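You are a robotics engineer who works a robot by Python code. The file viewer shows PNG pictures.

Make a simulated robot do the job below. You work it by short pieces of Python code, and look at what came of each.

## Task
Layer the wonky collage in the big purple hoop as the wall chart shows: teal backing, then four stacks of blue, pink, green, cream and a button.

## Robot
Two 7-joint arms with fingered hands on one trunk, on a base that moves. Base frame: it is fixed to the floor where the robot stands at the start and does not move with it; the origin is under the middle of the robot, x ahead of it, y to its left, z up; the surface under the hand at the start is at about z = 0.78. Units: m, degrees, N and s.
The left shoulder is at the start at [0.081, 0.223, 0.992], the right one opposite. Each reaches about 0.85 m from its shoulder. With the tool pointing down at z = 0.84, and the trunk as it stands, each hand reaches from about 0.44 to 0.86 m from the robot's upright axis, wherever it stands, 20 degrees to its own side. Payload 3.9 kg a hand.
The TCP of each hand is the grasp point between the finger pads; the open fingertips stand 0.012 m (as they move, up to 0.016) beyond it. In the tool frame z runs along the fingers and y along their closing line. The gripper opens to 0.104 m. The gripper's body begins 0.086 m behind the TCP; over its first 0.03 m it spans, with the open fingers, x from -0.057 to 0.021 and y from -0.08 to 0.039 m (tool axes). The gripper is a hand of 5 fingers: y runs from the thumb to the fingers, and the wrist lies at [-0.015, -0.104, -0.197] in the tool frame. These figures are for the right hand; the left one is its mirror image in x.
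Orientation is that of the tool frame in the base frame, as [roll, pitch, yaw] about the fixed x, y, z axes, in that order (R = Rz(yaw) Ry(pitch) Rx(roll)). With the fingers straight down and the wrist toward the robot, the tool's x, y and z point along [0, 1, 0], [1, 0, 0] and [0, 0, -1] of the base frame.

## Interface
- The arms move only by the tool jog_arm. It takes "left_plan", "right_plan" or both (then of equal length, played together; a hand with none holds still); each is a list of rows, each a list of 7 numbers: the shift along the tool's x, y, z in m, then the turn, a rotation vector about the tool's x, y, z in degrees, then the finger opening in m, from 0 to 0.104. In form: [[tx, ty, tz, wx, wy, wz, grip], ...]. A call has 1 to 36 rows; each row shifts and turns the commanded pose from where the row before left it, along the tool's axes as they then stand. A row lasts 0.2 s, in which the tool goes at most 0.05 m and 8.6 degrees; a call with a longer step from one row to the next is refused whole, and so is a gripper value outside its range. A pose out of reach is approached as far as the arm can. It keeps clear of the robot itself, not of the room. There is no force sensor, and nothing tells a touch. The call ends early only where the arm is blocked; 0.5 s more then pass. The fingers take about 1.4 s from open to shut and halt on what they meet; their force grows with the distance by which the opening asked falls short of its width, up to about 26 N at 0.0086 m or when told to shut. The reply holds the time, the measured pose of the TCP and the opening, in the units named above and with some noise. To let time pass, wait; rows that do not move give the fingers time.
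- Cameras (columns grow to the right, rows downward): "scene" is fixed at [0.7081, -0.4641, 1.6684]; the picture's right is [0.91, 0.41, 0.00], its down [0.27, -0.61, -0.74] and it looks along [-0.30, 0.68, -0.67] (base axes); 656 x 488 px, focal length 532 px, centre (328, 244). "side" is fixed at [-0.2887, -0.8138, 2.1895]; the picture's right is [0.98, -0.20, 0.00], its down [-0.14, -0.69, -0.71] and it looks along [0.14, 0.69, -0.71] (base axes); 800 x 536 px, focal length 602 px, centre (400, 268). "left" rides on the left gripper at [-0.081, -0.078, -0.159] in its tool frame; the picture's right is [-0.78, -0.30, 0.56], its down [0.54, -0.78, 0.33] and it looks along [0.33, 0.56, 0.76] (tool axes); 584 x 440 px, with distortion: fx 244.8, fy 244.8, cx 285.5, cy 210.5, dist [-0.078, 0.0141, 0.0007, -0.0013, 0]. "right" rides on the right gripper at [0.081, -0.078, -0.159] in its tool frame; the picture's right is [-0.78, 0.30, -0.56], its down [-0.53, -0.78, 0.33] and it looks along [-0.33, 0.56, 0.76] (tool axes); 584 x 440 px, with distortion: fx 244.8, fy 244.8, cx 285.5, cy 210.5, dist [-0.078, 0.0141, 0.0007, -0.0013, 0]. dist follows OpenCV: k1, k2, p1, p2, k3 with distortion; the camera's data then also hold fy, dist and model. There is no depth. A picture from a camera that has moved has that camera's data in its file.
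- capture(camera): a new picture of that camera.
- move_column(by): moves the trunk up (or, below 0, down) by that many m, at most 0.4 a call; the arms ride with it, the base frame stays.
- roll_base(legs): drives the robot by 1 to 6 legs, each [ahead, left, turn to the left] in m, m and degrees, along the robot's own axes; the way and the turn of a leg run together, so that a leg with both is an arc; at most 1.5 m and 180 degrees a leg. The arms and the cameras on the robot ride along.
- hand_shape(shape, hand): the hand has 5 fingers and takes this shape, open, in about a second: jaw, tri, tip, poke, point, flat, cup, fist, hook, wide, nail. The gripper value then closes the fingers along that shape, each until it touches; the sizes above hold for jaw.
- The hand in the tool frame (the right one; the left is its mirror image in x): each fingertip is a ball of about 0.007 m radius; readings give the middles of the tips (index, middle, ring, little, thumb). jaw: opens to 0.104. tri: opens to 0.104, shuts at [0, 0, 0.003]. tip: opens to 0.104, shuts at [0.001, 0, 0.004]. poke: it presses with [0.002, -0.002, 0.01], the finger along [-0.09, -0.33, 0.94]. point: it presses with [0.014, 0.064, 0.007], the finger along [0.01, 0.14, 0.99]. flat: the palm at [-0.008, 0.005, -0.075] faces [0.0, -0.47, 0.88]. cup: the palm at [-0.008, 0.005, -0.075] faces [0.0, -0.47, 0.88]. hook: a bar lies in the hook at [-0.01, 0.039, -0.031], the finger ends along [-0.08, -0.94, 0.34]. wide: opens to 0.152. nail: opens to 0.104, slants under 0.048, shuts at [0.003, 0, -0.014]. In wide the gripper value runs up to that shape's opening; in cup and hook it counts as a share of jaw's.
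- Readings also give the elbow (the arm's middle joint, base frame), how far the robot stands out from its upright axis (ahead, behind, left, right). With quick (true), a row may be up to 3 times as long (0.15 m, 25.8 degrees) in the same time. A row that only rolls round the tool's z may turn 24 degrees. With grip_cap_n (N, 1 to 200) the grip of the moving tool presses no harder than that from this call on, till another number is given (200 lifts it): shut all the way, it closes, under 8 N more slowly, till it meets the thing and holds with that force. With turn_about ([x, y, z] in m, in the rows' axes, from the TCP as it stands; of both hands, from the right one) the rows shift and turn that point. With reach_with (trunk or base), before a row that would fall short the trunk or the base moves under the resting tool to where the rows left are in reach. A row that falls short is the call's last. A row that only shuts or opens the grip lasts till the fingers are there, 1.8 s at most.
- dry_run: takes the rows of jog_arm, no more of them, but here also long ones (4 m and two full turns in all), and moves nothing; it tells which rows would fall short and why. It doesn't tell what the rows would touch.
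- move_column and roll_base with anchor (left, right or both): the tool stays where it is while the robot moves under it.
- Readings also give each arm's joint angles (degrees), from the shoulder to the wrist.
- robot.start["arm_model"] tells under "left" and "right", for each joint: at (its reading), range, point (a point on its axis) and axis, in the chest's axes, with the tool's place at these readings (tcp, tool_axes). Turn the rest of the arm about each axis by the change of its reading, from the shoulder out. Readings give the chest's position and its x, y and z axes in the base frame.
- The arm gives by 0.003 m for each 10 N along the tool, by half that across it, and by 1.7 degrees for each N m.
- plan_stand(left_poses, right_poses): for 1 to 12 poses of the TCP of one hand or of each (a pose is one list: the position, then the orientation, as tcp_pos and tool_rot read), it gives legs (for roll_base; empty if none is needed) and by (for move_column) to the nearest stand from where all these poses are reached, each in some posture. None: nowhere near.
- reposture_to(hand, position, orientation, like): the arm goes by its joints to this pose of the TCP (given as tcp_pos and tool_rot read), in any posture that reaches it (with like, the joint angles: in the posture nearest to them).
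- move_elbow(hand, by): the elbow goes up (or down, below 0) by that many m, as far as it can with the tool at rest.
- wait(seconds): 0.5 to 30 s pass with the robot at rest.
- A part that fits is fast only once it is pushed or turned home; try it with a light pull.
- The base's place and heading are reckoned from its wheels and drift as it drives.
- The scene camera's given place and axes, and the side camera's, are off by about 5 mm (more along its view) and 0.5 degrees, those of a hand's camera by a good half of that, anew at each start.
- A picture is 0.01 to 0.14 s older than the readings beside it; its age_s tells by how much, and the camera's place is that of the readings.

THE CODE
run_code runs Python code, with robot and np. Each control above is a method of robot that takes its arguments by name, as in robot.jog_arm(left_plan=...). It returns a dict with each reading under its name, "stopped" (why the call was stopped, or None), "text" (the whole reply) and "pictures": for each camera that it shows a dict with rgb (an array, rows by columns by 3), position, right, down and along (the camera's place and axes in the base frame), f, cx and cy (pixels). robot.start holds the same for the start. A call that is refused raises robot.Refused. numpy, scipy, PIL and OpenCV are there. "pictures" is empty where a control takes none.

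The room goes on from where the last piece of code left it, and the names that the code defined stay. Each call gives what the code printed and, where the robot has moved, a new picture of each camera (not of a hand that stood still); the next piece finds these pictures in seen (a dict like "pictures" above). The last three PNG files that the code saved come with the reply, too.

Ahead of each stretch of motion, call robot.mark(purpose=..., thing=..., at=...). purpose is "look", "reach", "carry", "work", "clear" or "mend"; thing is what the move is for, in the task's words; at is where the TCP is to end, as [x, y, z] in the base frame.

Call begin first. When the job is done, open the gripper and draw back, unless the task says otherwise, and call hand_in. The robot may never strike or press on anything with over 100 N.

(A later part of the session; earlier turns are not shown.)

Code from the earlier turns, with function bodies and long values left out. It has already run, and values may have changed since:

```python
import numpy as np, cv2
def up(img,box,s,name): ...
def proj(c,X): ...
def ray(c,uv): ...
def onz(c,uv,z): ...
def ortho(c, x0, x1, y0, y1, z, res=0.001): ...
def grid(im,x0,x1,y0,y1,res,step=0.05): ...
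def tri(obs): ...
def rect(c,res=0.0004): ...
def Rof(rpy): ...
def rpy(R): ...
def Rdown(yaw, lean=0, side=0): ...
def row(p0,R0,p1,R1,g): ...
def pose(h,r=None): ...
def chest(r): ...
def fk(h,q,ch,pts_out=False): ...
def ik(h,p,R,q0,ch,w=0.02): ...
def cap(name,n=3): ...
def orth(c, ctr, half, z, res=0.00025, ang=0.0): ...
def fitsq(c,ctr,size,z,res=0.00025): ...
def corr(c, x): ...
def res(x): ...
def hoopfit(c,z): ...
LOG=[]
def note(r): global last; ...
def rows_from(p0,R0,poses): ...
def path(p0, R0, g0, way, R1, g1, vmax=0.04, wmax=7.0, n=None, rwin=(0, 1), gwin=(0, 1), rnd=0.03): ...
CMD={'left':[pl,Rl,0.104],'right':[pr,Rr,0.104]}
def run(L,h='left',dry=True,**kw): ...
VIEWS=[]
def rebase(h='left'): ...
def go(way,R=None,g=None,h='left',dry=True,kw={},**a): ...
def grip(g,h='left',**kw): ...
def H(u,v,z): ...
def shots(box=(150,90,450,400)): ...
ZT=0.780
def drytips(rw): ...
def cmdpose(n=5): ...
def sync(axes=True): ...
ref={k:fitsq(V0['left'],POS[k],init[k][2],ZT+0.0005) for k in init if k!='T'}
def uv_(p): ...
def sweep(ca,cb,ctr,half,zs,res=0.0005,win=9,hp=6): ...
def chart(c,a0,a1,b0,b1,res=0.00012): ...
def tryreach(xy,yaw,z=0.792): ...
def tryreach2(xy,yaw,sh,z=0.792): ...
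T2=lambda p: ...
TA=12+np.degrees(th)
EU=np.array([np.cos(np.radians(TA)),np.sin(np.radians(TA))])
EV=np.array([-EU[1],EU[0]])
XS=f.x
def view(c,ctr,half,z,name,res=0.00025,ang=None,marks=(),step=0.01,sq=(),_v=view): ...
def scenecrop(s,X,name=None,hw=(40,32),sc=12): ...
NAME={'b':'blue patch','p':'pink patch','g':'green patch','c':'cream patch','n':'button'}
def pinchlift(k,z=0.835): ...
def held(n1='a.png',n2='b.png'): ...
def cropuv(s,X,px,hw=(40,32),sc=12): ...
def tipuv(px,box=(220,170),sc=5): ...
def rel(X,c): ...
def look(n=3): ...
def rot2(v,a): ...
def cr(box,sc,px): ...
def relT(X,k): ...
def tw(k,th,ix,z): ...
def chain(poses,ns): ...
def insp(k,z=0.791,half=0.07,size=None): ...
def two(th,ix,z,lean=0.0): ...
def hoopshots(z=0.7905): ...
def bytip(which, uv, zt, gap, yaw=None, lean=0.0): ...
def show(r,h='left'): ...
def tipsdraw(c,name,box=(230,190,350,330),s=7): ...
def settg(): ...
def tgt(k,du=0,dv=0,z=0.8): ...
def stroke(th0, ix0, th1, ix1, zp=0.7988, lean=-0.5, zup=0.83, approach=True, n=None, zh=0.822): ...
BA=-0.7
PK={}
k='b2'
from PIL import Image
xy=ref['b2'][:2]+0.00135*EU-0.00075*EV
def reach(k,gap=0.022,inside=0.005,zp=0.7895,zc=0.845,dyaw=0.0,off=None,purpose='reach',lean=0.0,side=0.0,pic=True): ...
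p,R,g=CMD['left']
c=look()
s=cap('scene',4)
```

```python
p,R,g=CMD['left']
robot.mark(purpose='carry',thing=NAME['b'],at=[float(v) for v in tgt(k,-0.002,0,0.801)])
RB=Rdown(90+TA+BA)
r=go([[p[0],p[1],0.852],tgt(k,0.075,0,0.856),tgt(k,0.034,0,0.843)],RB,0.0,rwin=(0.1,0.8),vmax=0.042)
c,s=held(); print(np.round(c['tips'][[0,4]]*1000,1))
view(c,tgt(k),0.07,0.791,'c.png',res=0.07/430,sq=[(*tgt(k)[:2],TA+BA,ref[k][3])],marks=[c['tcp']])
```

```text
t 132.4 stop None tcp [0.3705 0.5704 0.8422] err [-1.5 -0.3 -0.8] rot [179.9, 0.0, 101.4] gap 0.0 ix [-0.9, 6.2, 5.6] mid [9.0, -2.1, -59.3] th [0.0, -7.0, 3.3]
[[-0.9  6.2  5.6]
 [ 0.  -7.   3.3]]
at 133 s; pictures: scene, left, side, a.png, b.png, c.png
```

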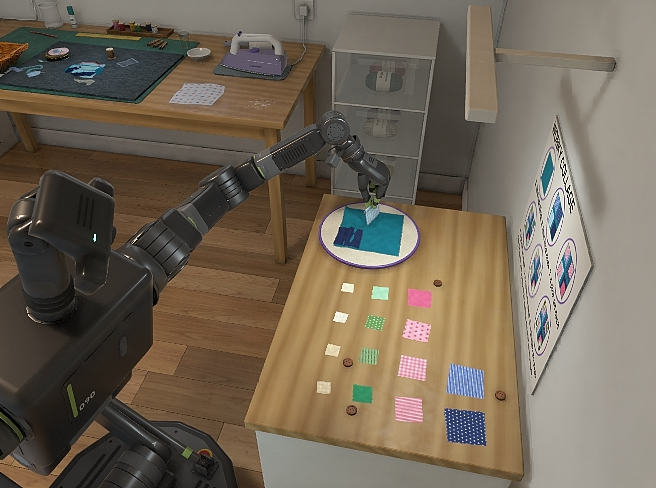

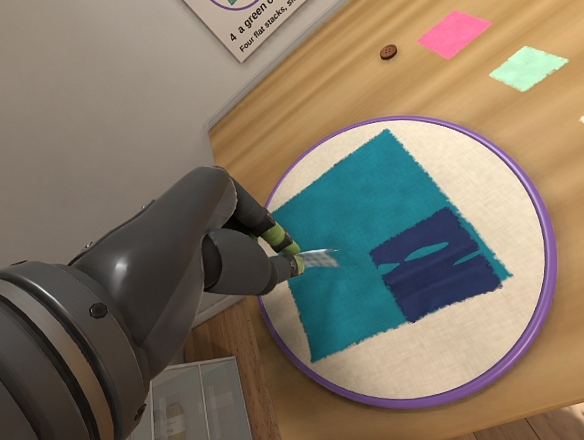

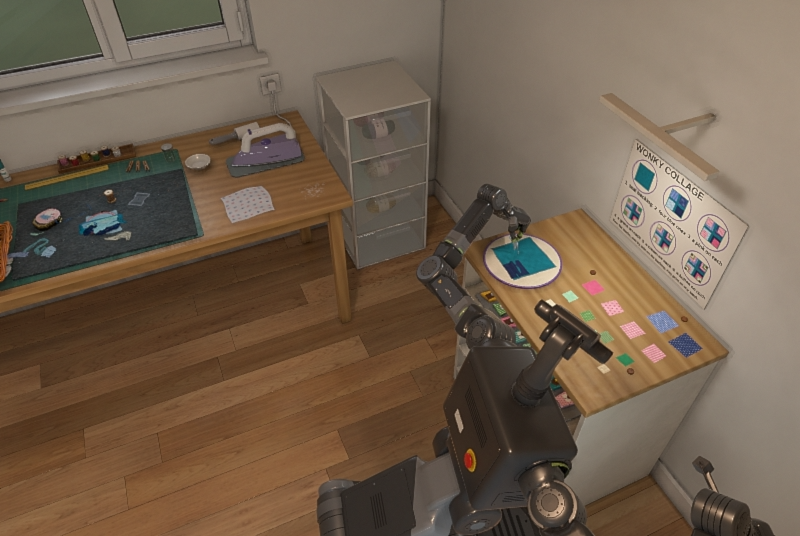

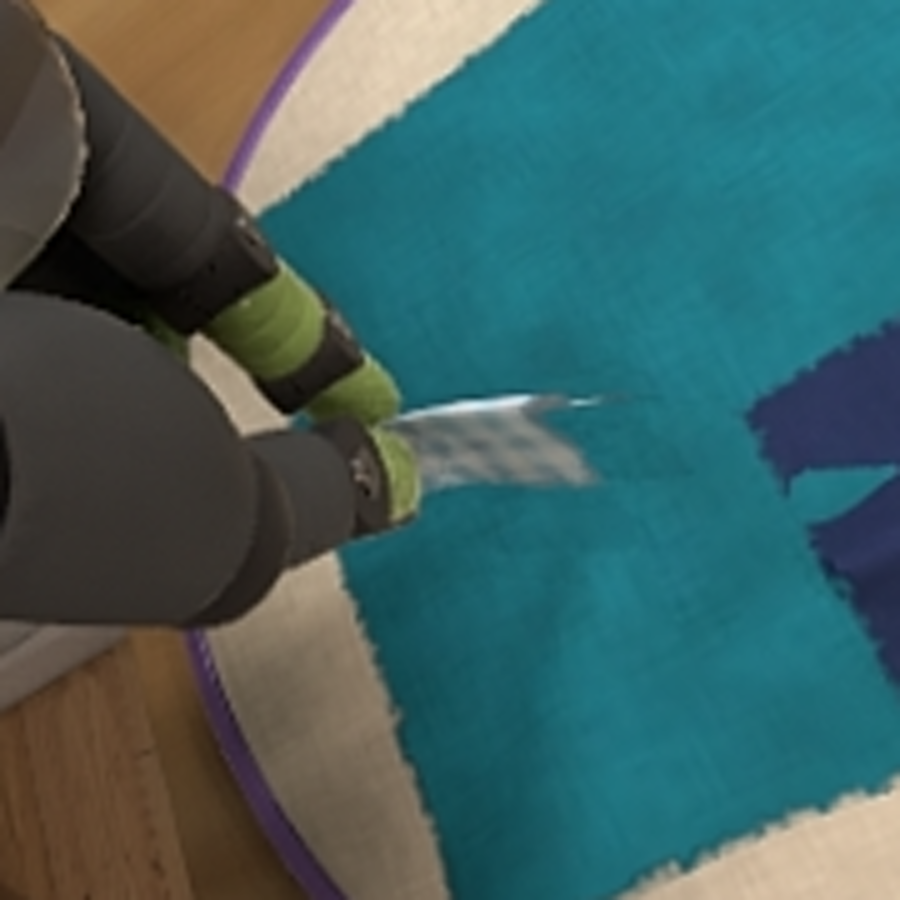

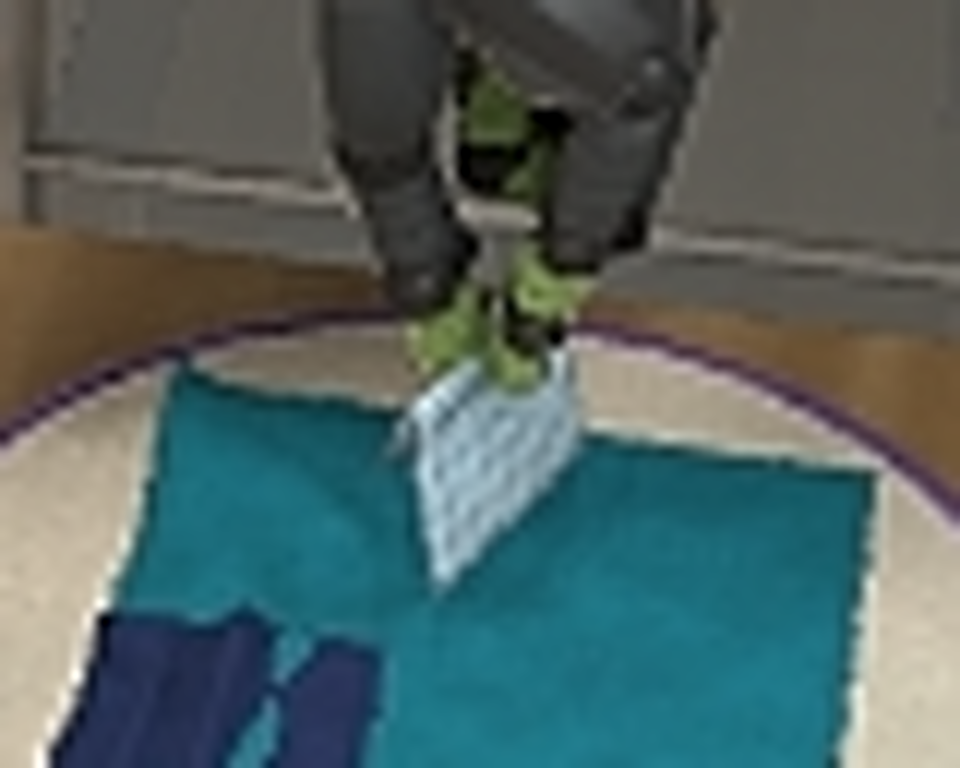

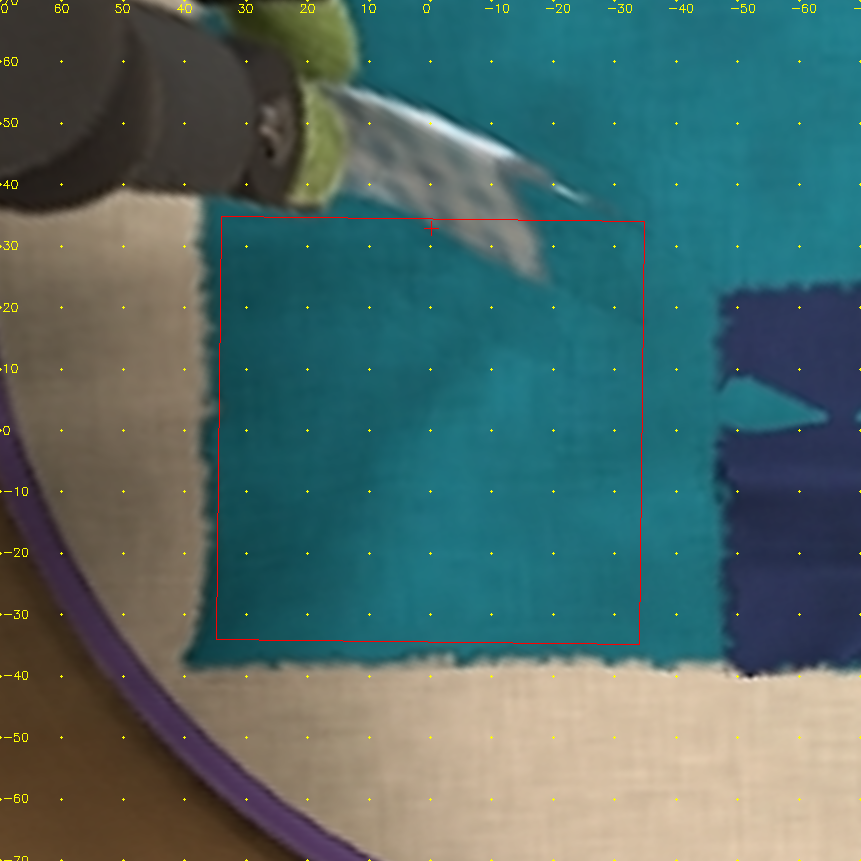

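```python
W=[(24,0.833),(8,0.824),(-2,0.815),(-2,0.807),(-2,0.802),(-2,0.7988)]
L=[(tgt(k,du/1000,0,z),RB,0.0) for du,z in W]
r=run(L)
c,s=insp(k); print(relT(c['tcp'],k))
```

```text
t 134.6 stop None tcp [0.3364 0.5642 0.803 ] err [-0.3  0.4  4.2] rot [179.8, 0.0, 101.2] gap 0.0 ix [-0.9, 6.2, 5.6] mid [9.0, -2.1, -59.3] th [1.5, -7.2, 3.7]
[-2.6 -0.  11.7]
at 135 s; pictures: scene, left, side, a.png, b.png
```

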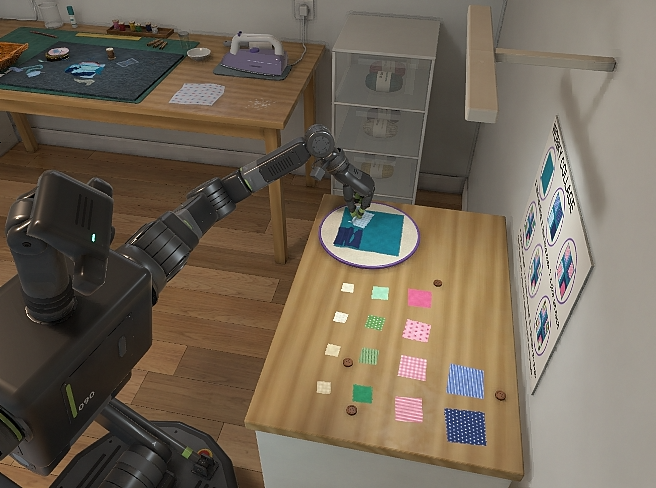

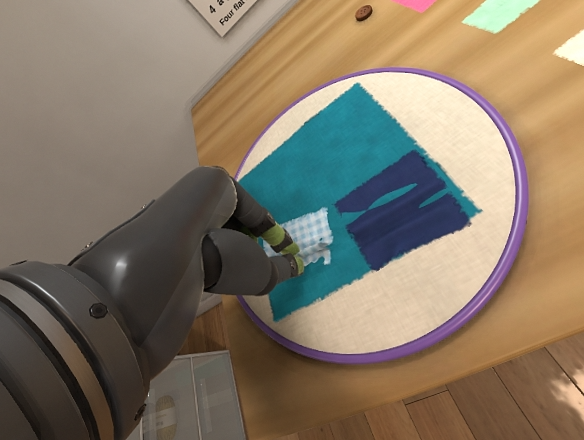

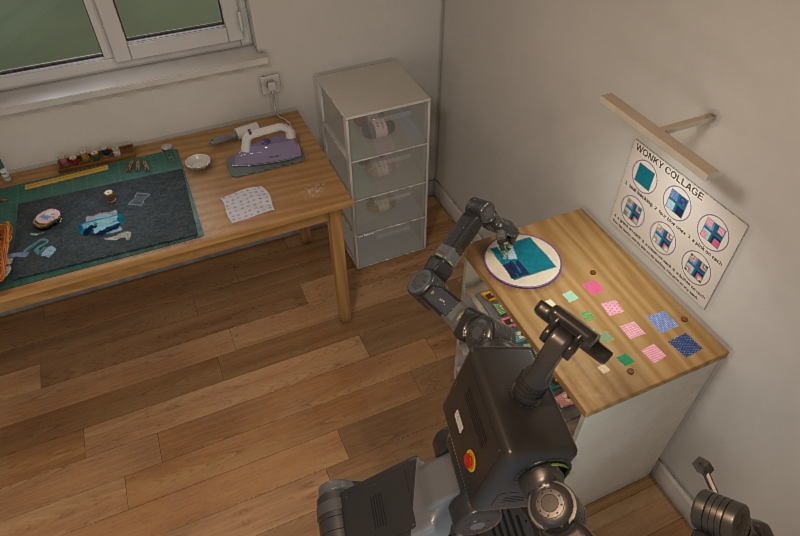

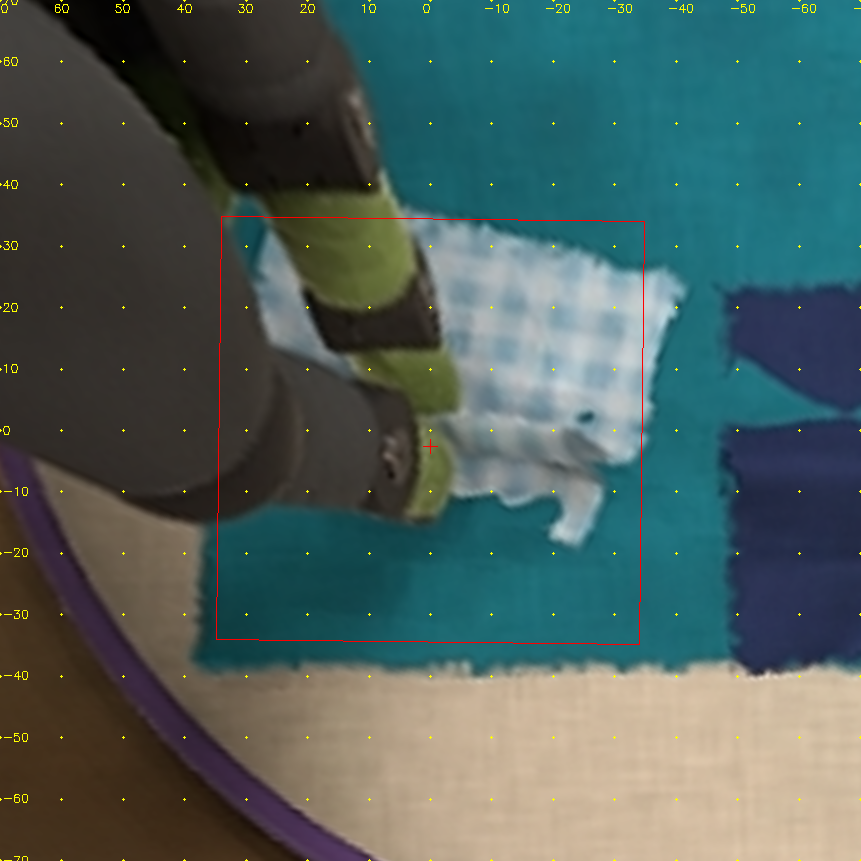

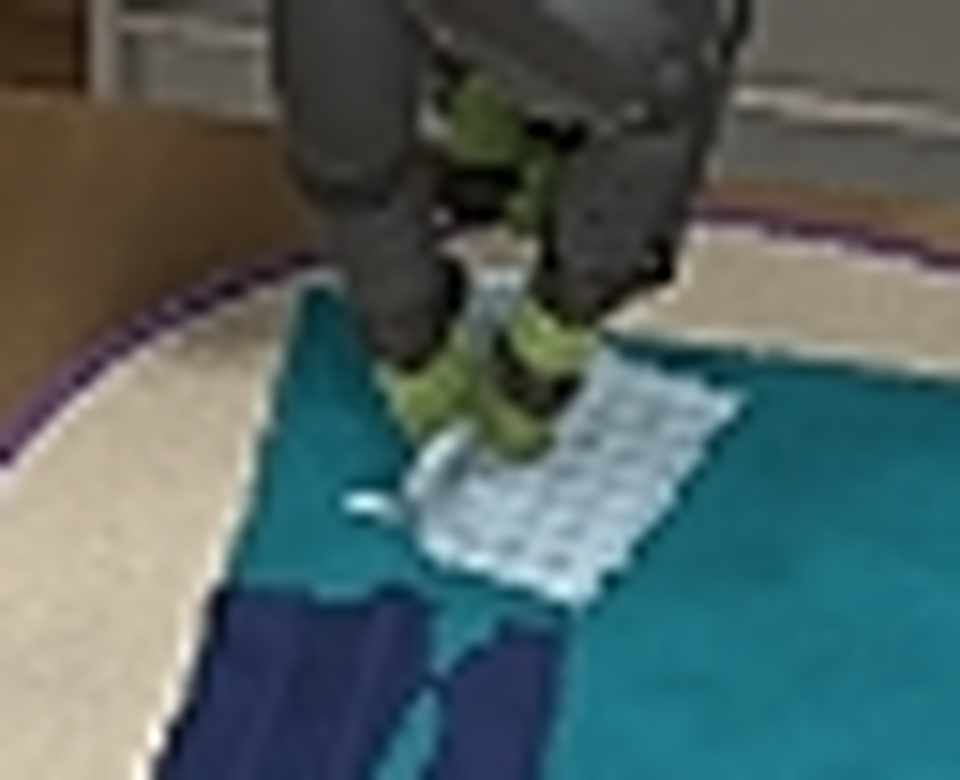

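```python
c=look(6); up(c['rgb'],(255,195,355,285),10,'a.png'); s=cap('scene',8); scenecrop(s,c['tcp']+[0,-0.01,-0.008],'b.png',hw=(22,18),sc=22)
sd=cap('side',6); uv=proj(sd,c['tcp']).round().astype(int); up(sd['rgb'],(uv[0]-20,uv[1]-16,uv[0]+20,uv[1]+18),22,'c.png')
```

```text
at 135 s; pictures: a.png, b.png, c.png
```

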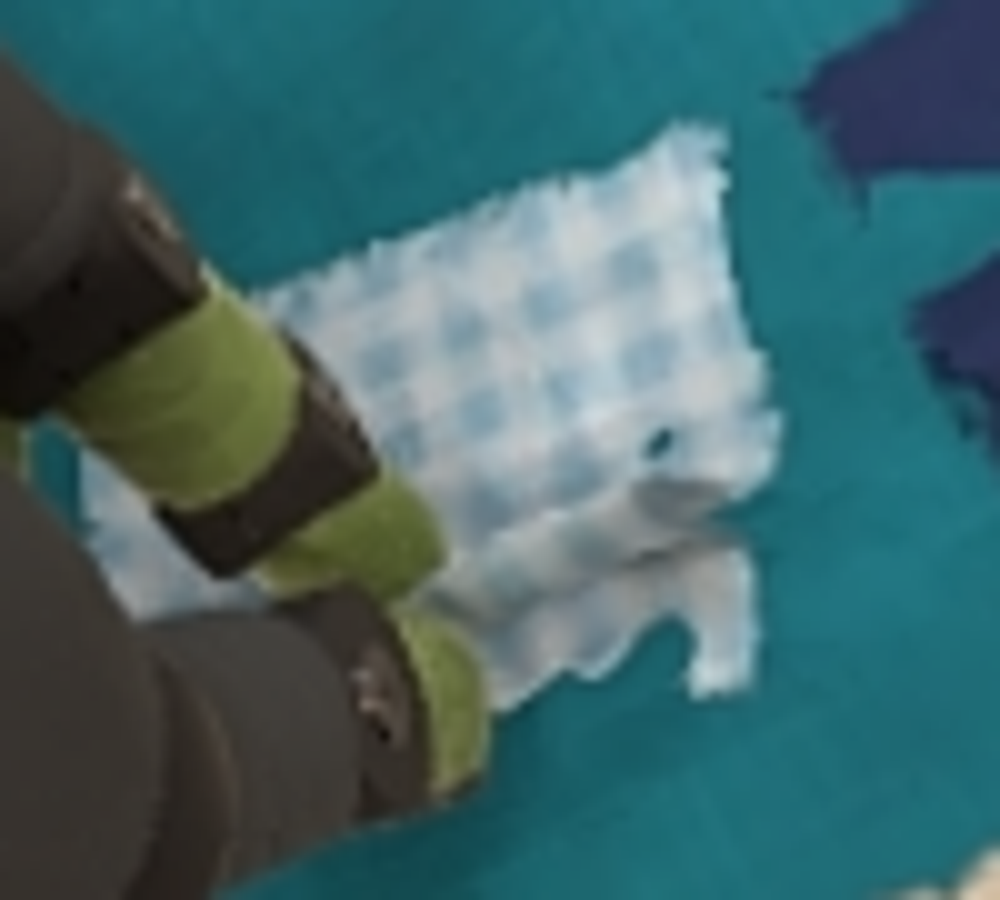

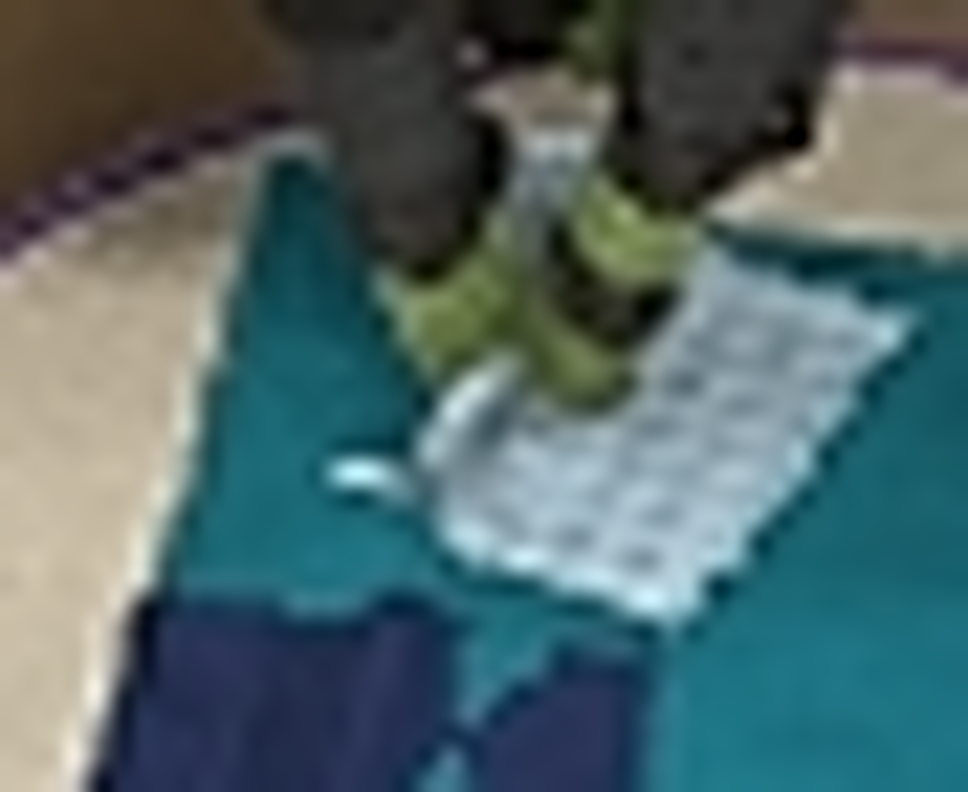

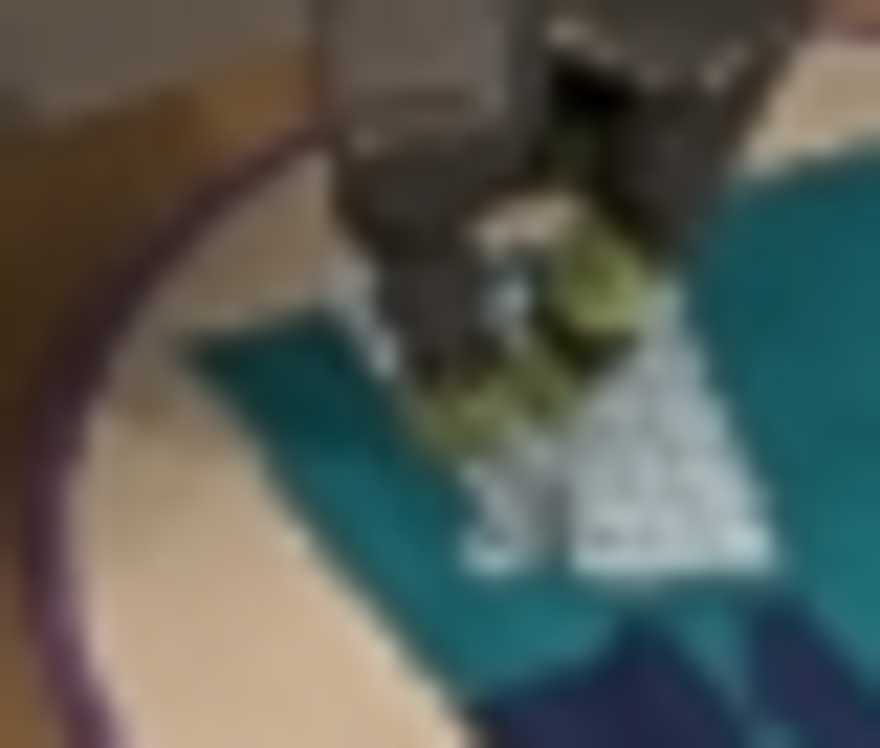

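```python
R12=Rdown(90+TA+BA+12); R6=Rdown(90+TA+BA+6)
L=[(tgt(k,-0.004,0,0.808),R6,0.0),(tgt(k,-0.008,0,0.815),R12,0.0),(tgt(k,-0.010,0,0.814),R12,0.0),(tgt(k,-0.007,0,0.809),R12,0.0),(tgt(k,-0.003,0,0.804),R12,0.0),(tgt(k,-0.001,0,0.8005),R12,0.0)]
r=run(L)
c,s=insp(k); print(relT(c['tcp'],k))
```

```text
t 136.2 stop None tcp [0.337  0.5649 0.8026] err [-0.7  0.9  2.1] rot [179.8, 0.2, 112.9] gap 0.0 ix [-0.9, 6.2, 5.6] mid [9.0, -2.1, -59.3] th [1.5, -7.2, 3.7]
[-1.5  0.5 11.3]
at 136 s; pictures: scene, left, side, a.png, b.png
```

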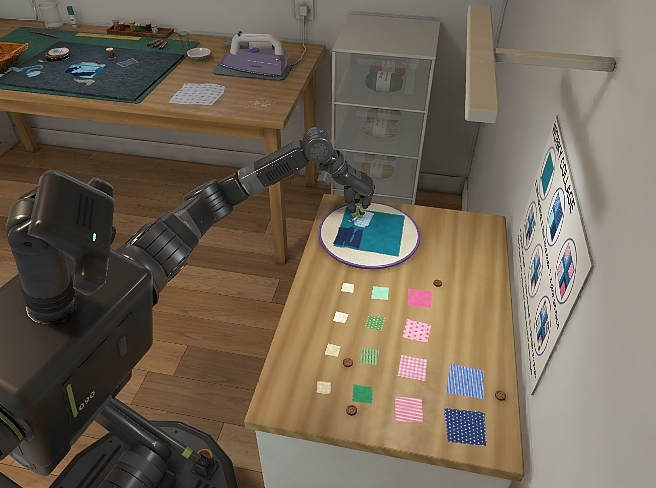

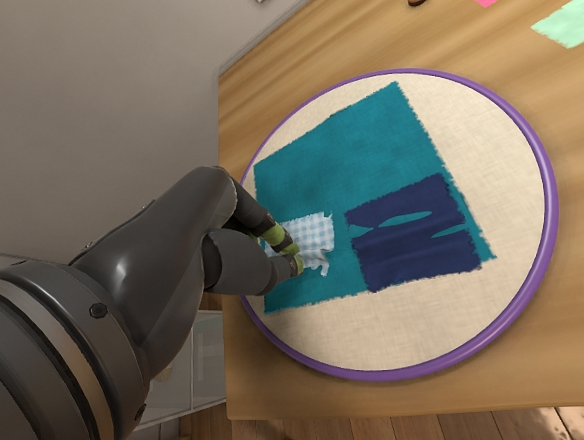

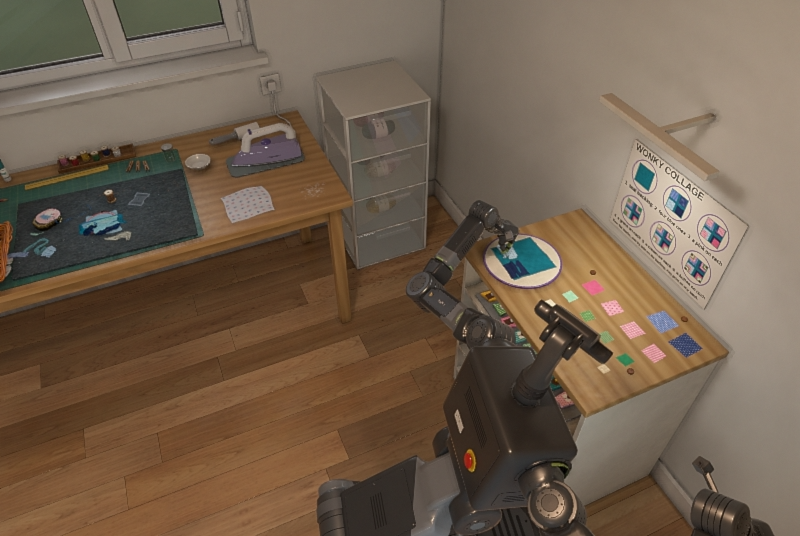

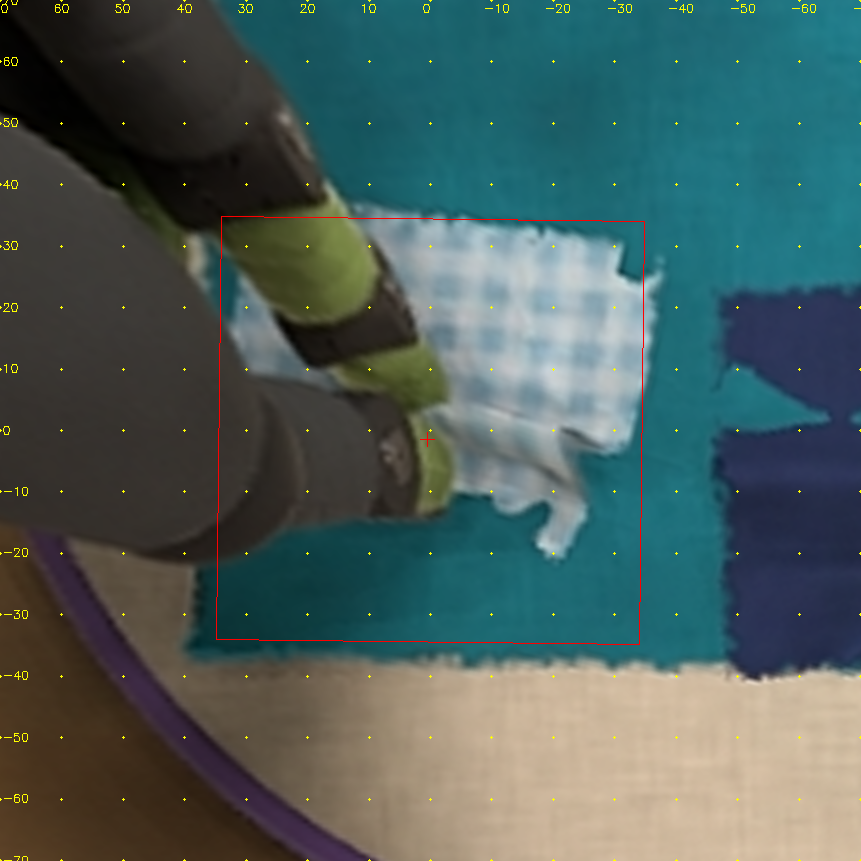

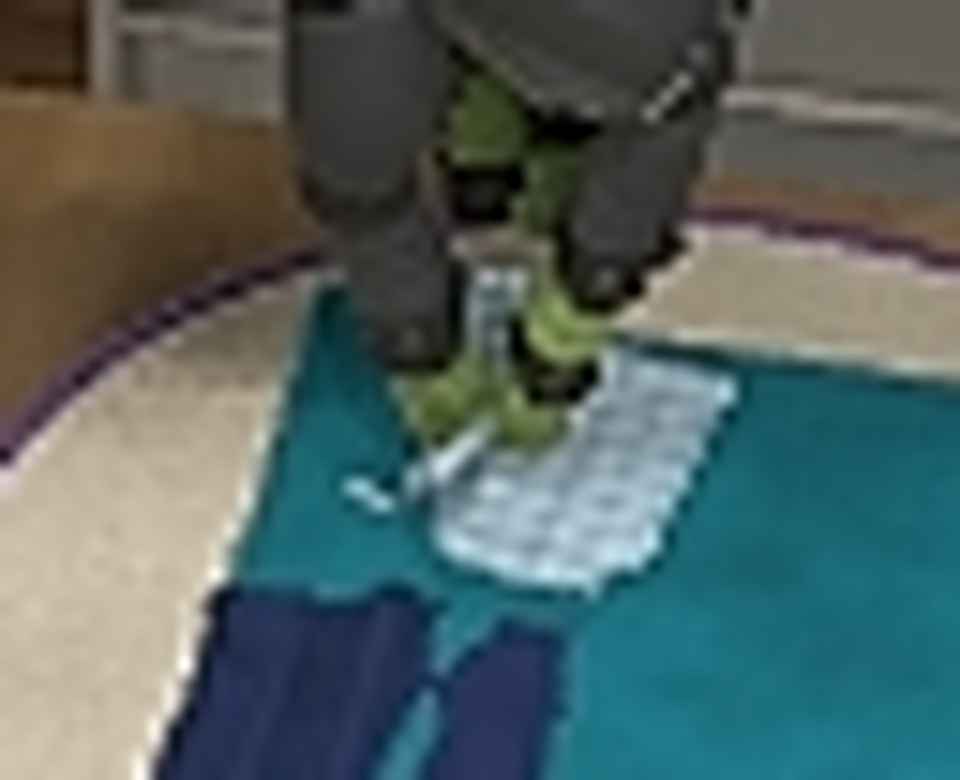

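```python
def spread(g1,dyaw1=0.0,zp=0.7988,lean=-0.3,n=None,dix=(0,0),zup=0.835,back=(0,0),hold=1):
    # index stays (or creeps by dix, mm), thumb draws back to opening g1; then lift
    p,R,g=CMD['left']; ix=uv_(p+R@np.array([0,(g+0.0145)/2,0.0035])); y0=rpy(R)[2]; y1=90+TA+BA+dyaw1
    n=n or max(2,int(round((g1-g)/0.006))); L=[]
    if abs(p[2]-zp)>0.0008: L.append(bytip('ix',ix,zp,g,y0,0))
    for i in range(1,n+1):
        t=i/n; L.append(bytip('ix',ix+np.array(dix)*t,zp,g+(g1-g)*t,y0+(y1-y0)*t,lean*t))
    p1,R1,_=L[-1]; b=np.r_[back[0]*EU+back[1]*EV,0]
    L+=[(p1,R1,g1)]*hold+[(p1+[0,0,0.009],R1,g1),(np.r_[p1[:2],(zup+zp+0.009)/2+0.003]+0.4*b,R1,g1),(np.r_[p1[:2],zup]+b,R1,g1)]
    return run(L,grip_cap_n=200)
robot.mark(purpose='work',thing='blue patch, smooth it flat',at=[float(v) for v in tgt(k,-0.014,0.002,0.80)])
r=spread(0.025,0.0,zup=0.84)
c,s=insp(k)
```

```text
t 138.6 stop None tcp [0.3246 0.5627 0.8382] err [-0.4 -0.3 -1.8] rot [-179.6, 0.1, 101.0] gap 0.0242 ix [-0.1, 18.7, 4.3] mid [8.1, -2.9, -47.0] th [0.2, -20.0, 3.2]
at 139 s; pictures: scene, left, side, a.png, b.png
```

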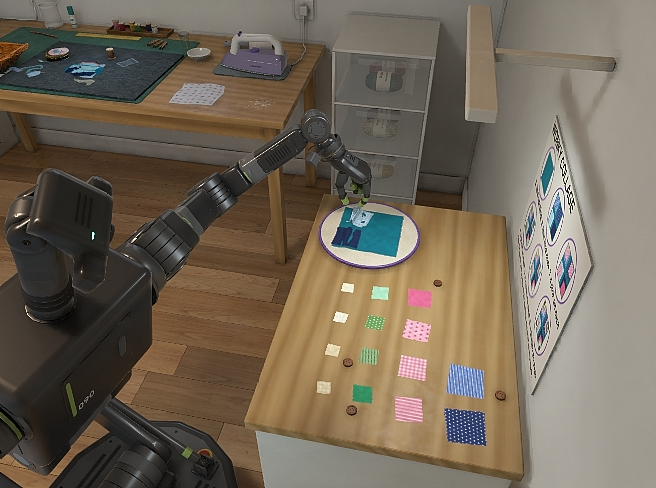

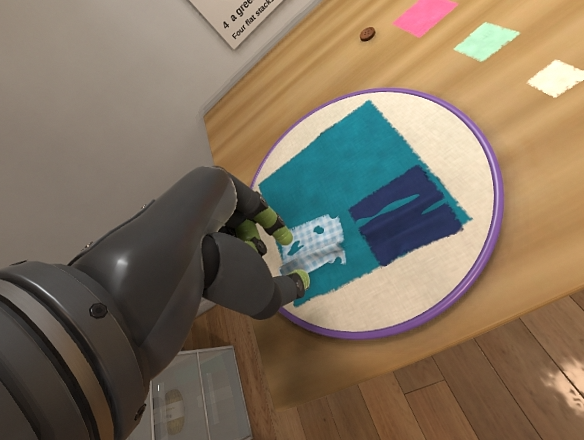

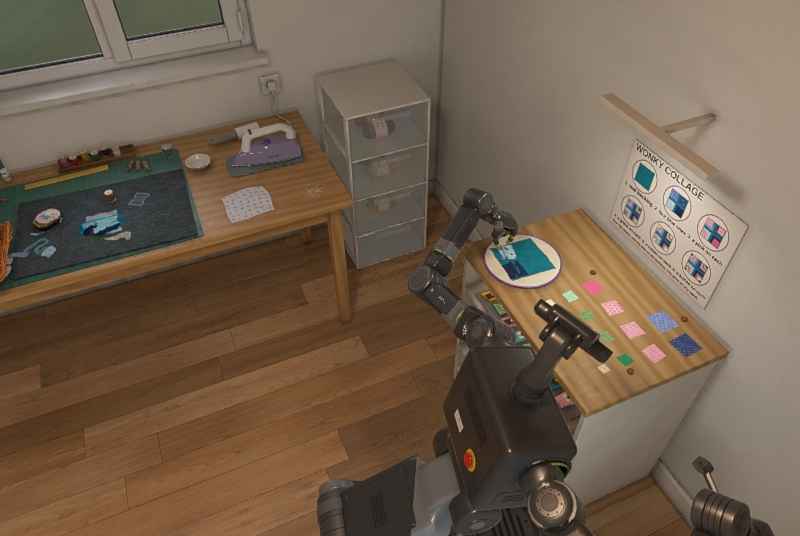

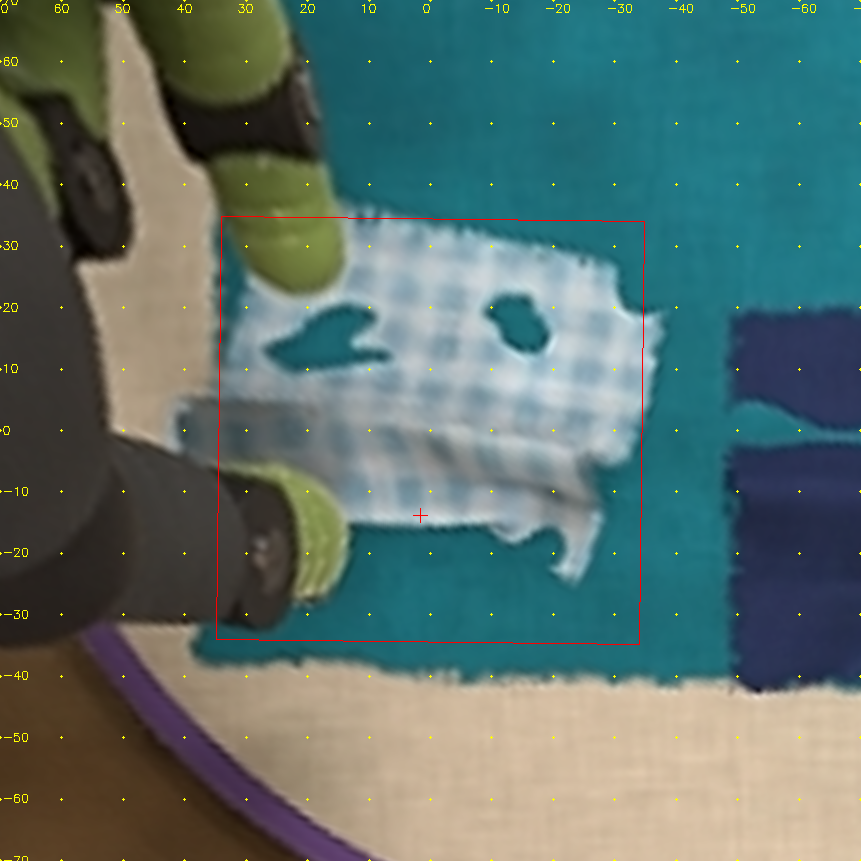

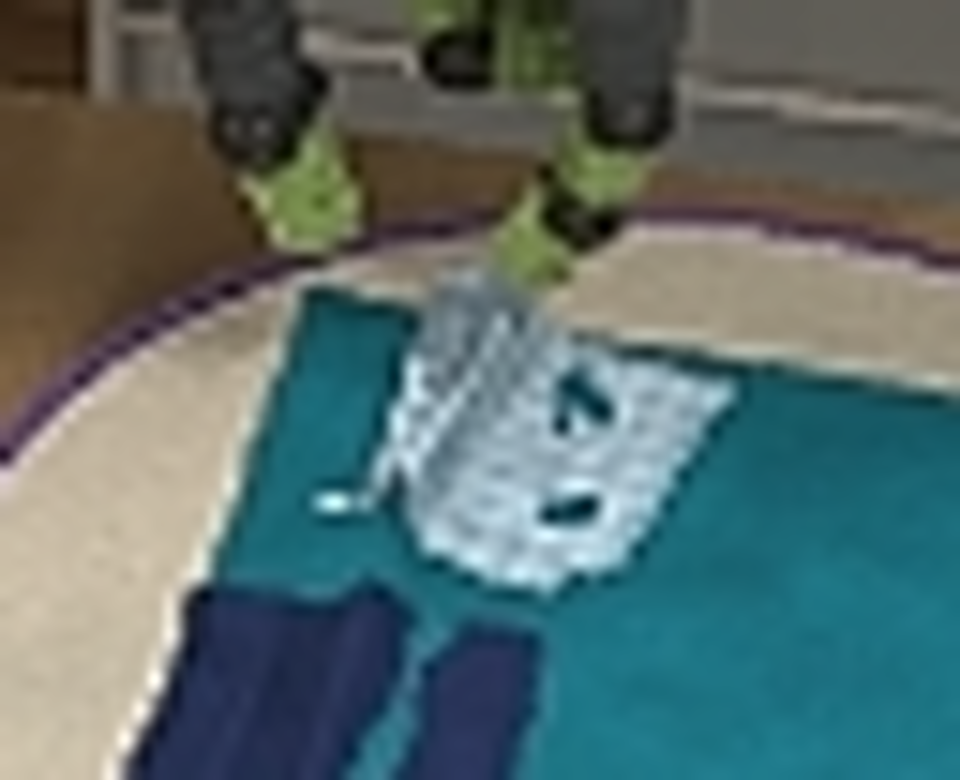

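```python
cA=look(6); sA=cap('scene',8)
r=note(robot.wait(seconds=4))
cB=look(6); sB=cap('scene',8)
a=cv2.resize(cA['rgb'][195:300,265:365],None,fx=7,fy=7,interpolation=cv2.INTER_CUBIC); b=cv2.resize(cB['rgb'][195:300,265:365],None,fx=7,fy=7,interpolation=cv2.INTER_CUBIC)
Image.fromarray(np.hstack([a,b])).save('a.png')
Image.fromarray(np.hstack([scenecrop(x,tgt(k,0,-0.02,0.795),None,hw=(24,24),sc=15) for x in (sA,sB)])).save('b.png')
print(np.abs(cA['rgb'][195:300,265:365].astype(int)-cB['rgb'][195:300,265:365]).max())
```

```text
129
at 143 s; pictures: scene, side, a.png, b.png
```

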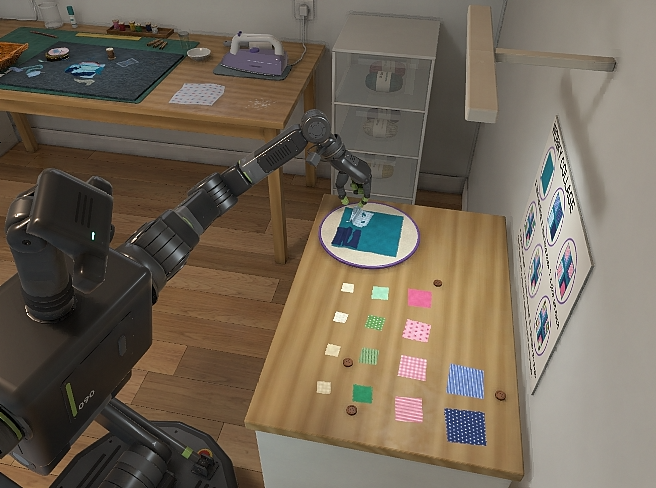

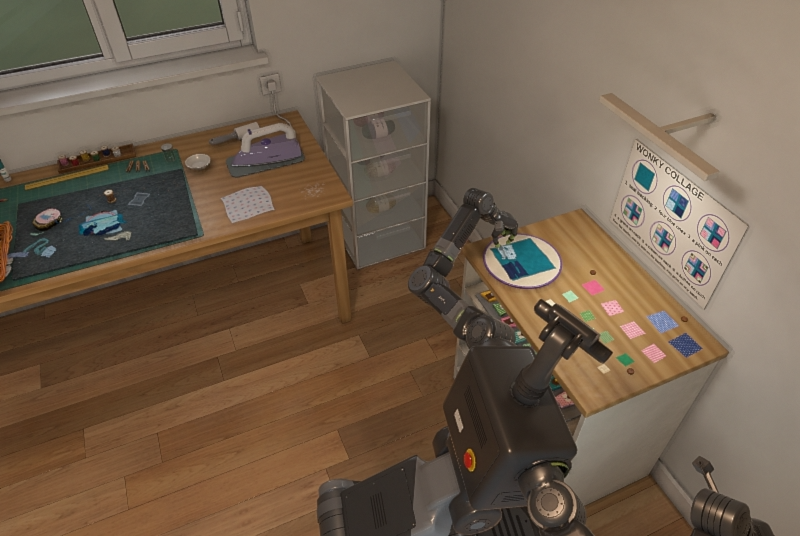

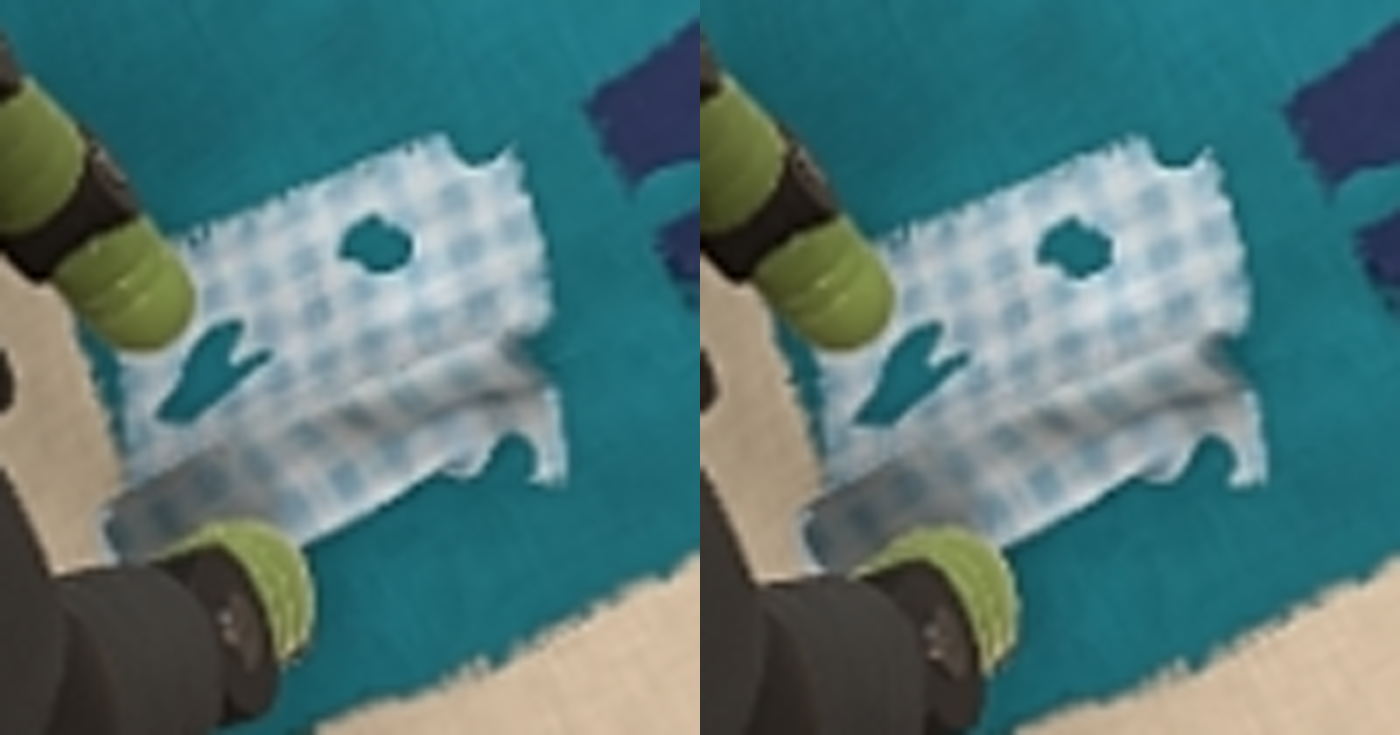

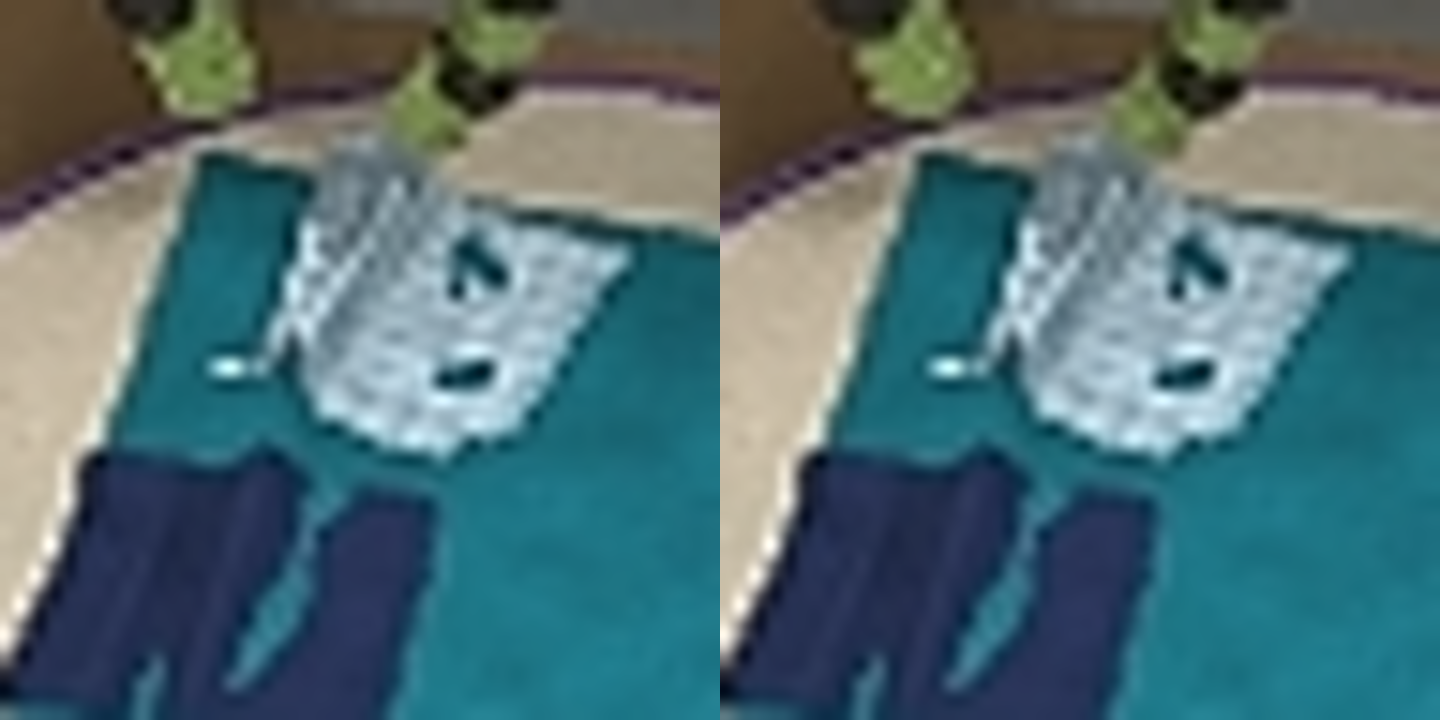

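```python
c=look(12); s=cap('scene',12)
im=view(c,tgt(k,0,0),0.045,0.792,None,res=0.0001,step=0.01)
f=im.astype(np.float32); f=f+1.2*(f-cv2.GaussianBlur(f,(0,0),9)); Image.fromarray(np.clip(f,0,255).astype(np.uint8)).save('a.png')
im=view(corr(s,XS),tgt(k,0,0),0.045,0.792,'b.png',res=0.0001,step=0.01)
print(relT(c['position'],k), relT(corr(s,XS)['position'],k))
im=view(VIEWS[-9] if False else [v for v in VIEWS if abs(v['tcp'][2]-0.8447)<0.003 and v['tcp'][0]>0.6][-1],ref['b2'],0.045,ZT+0.0005,'c.png',res=0.0001,ang=ref['b2'][2])
```

```text
[-90.7 -78.  207. ] [  147.7 -1084.2   882.2]
at 143 s; pictures: a.png, b.png, c.png
```

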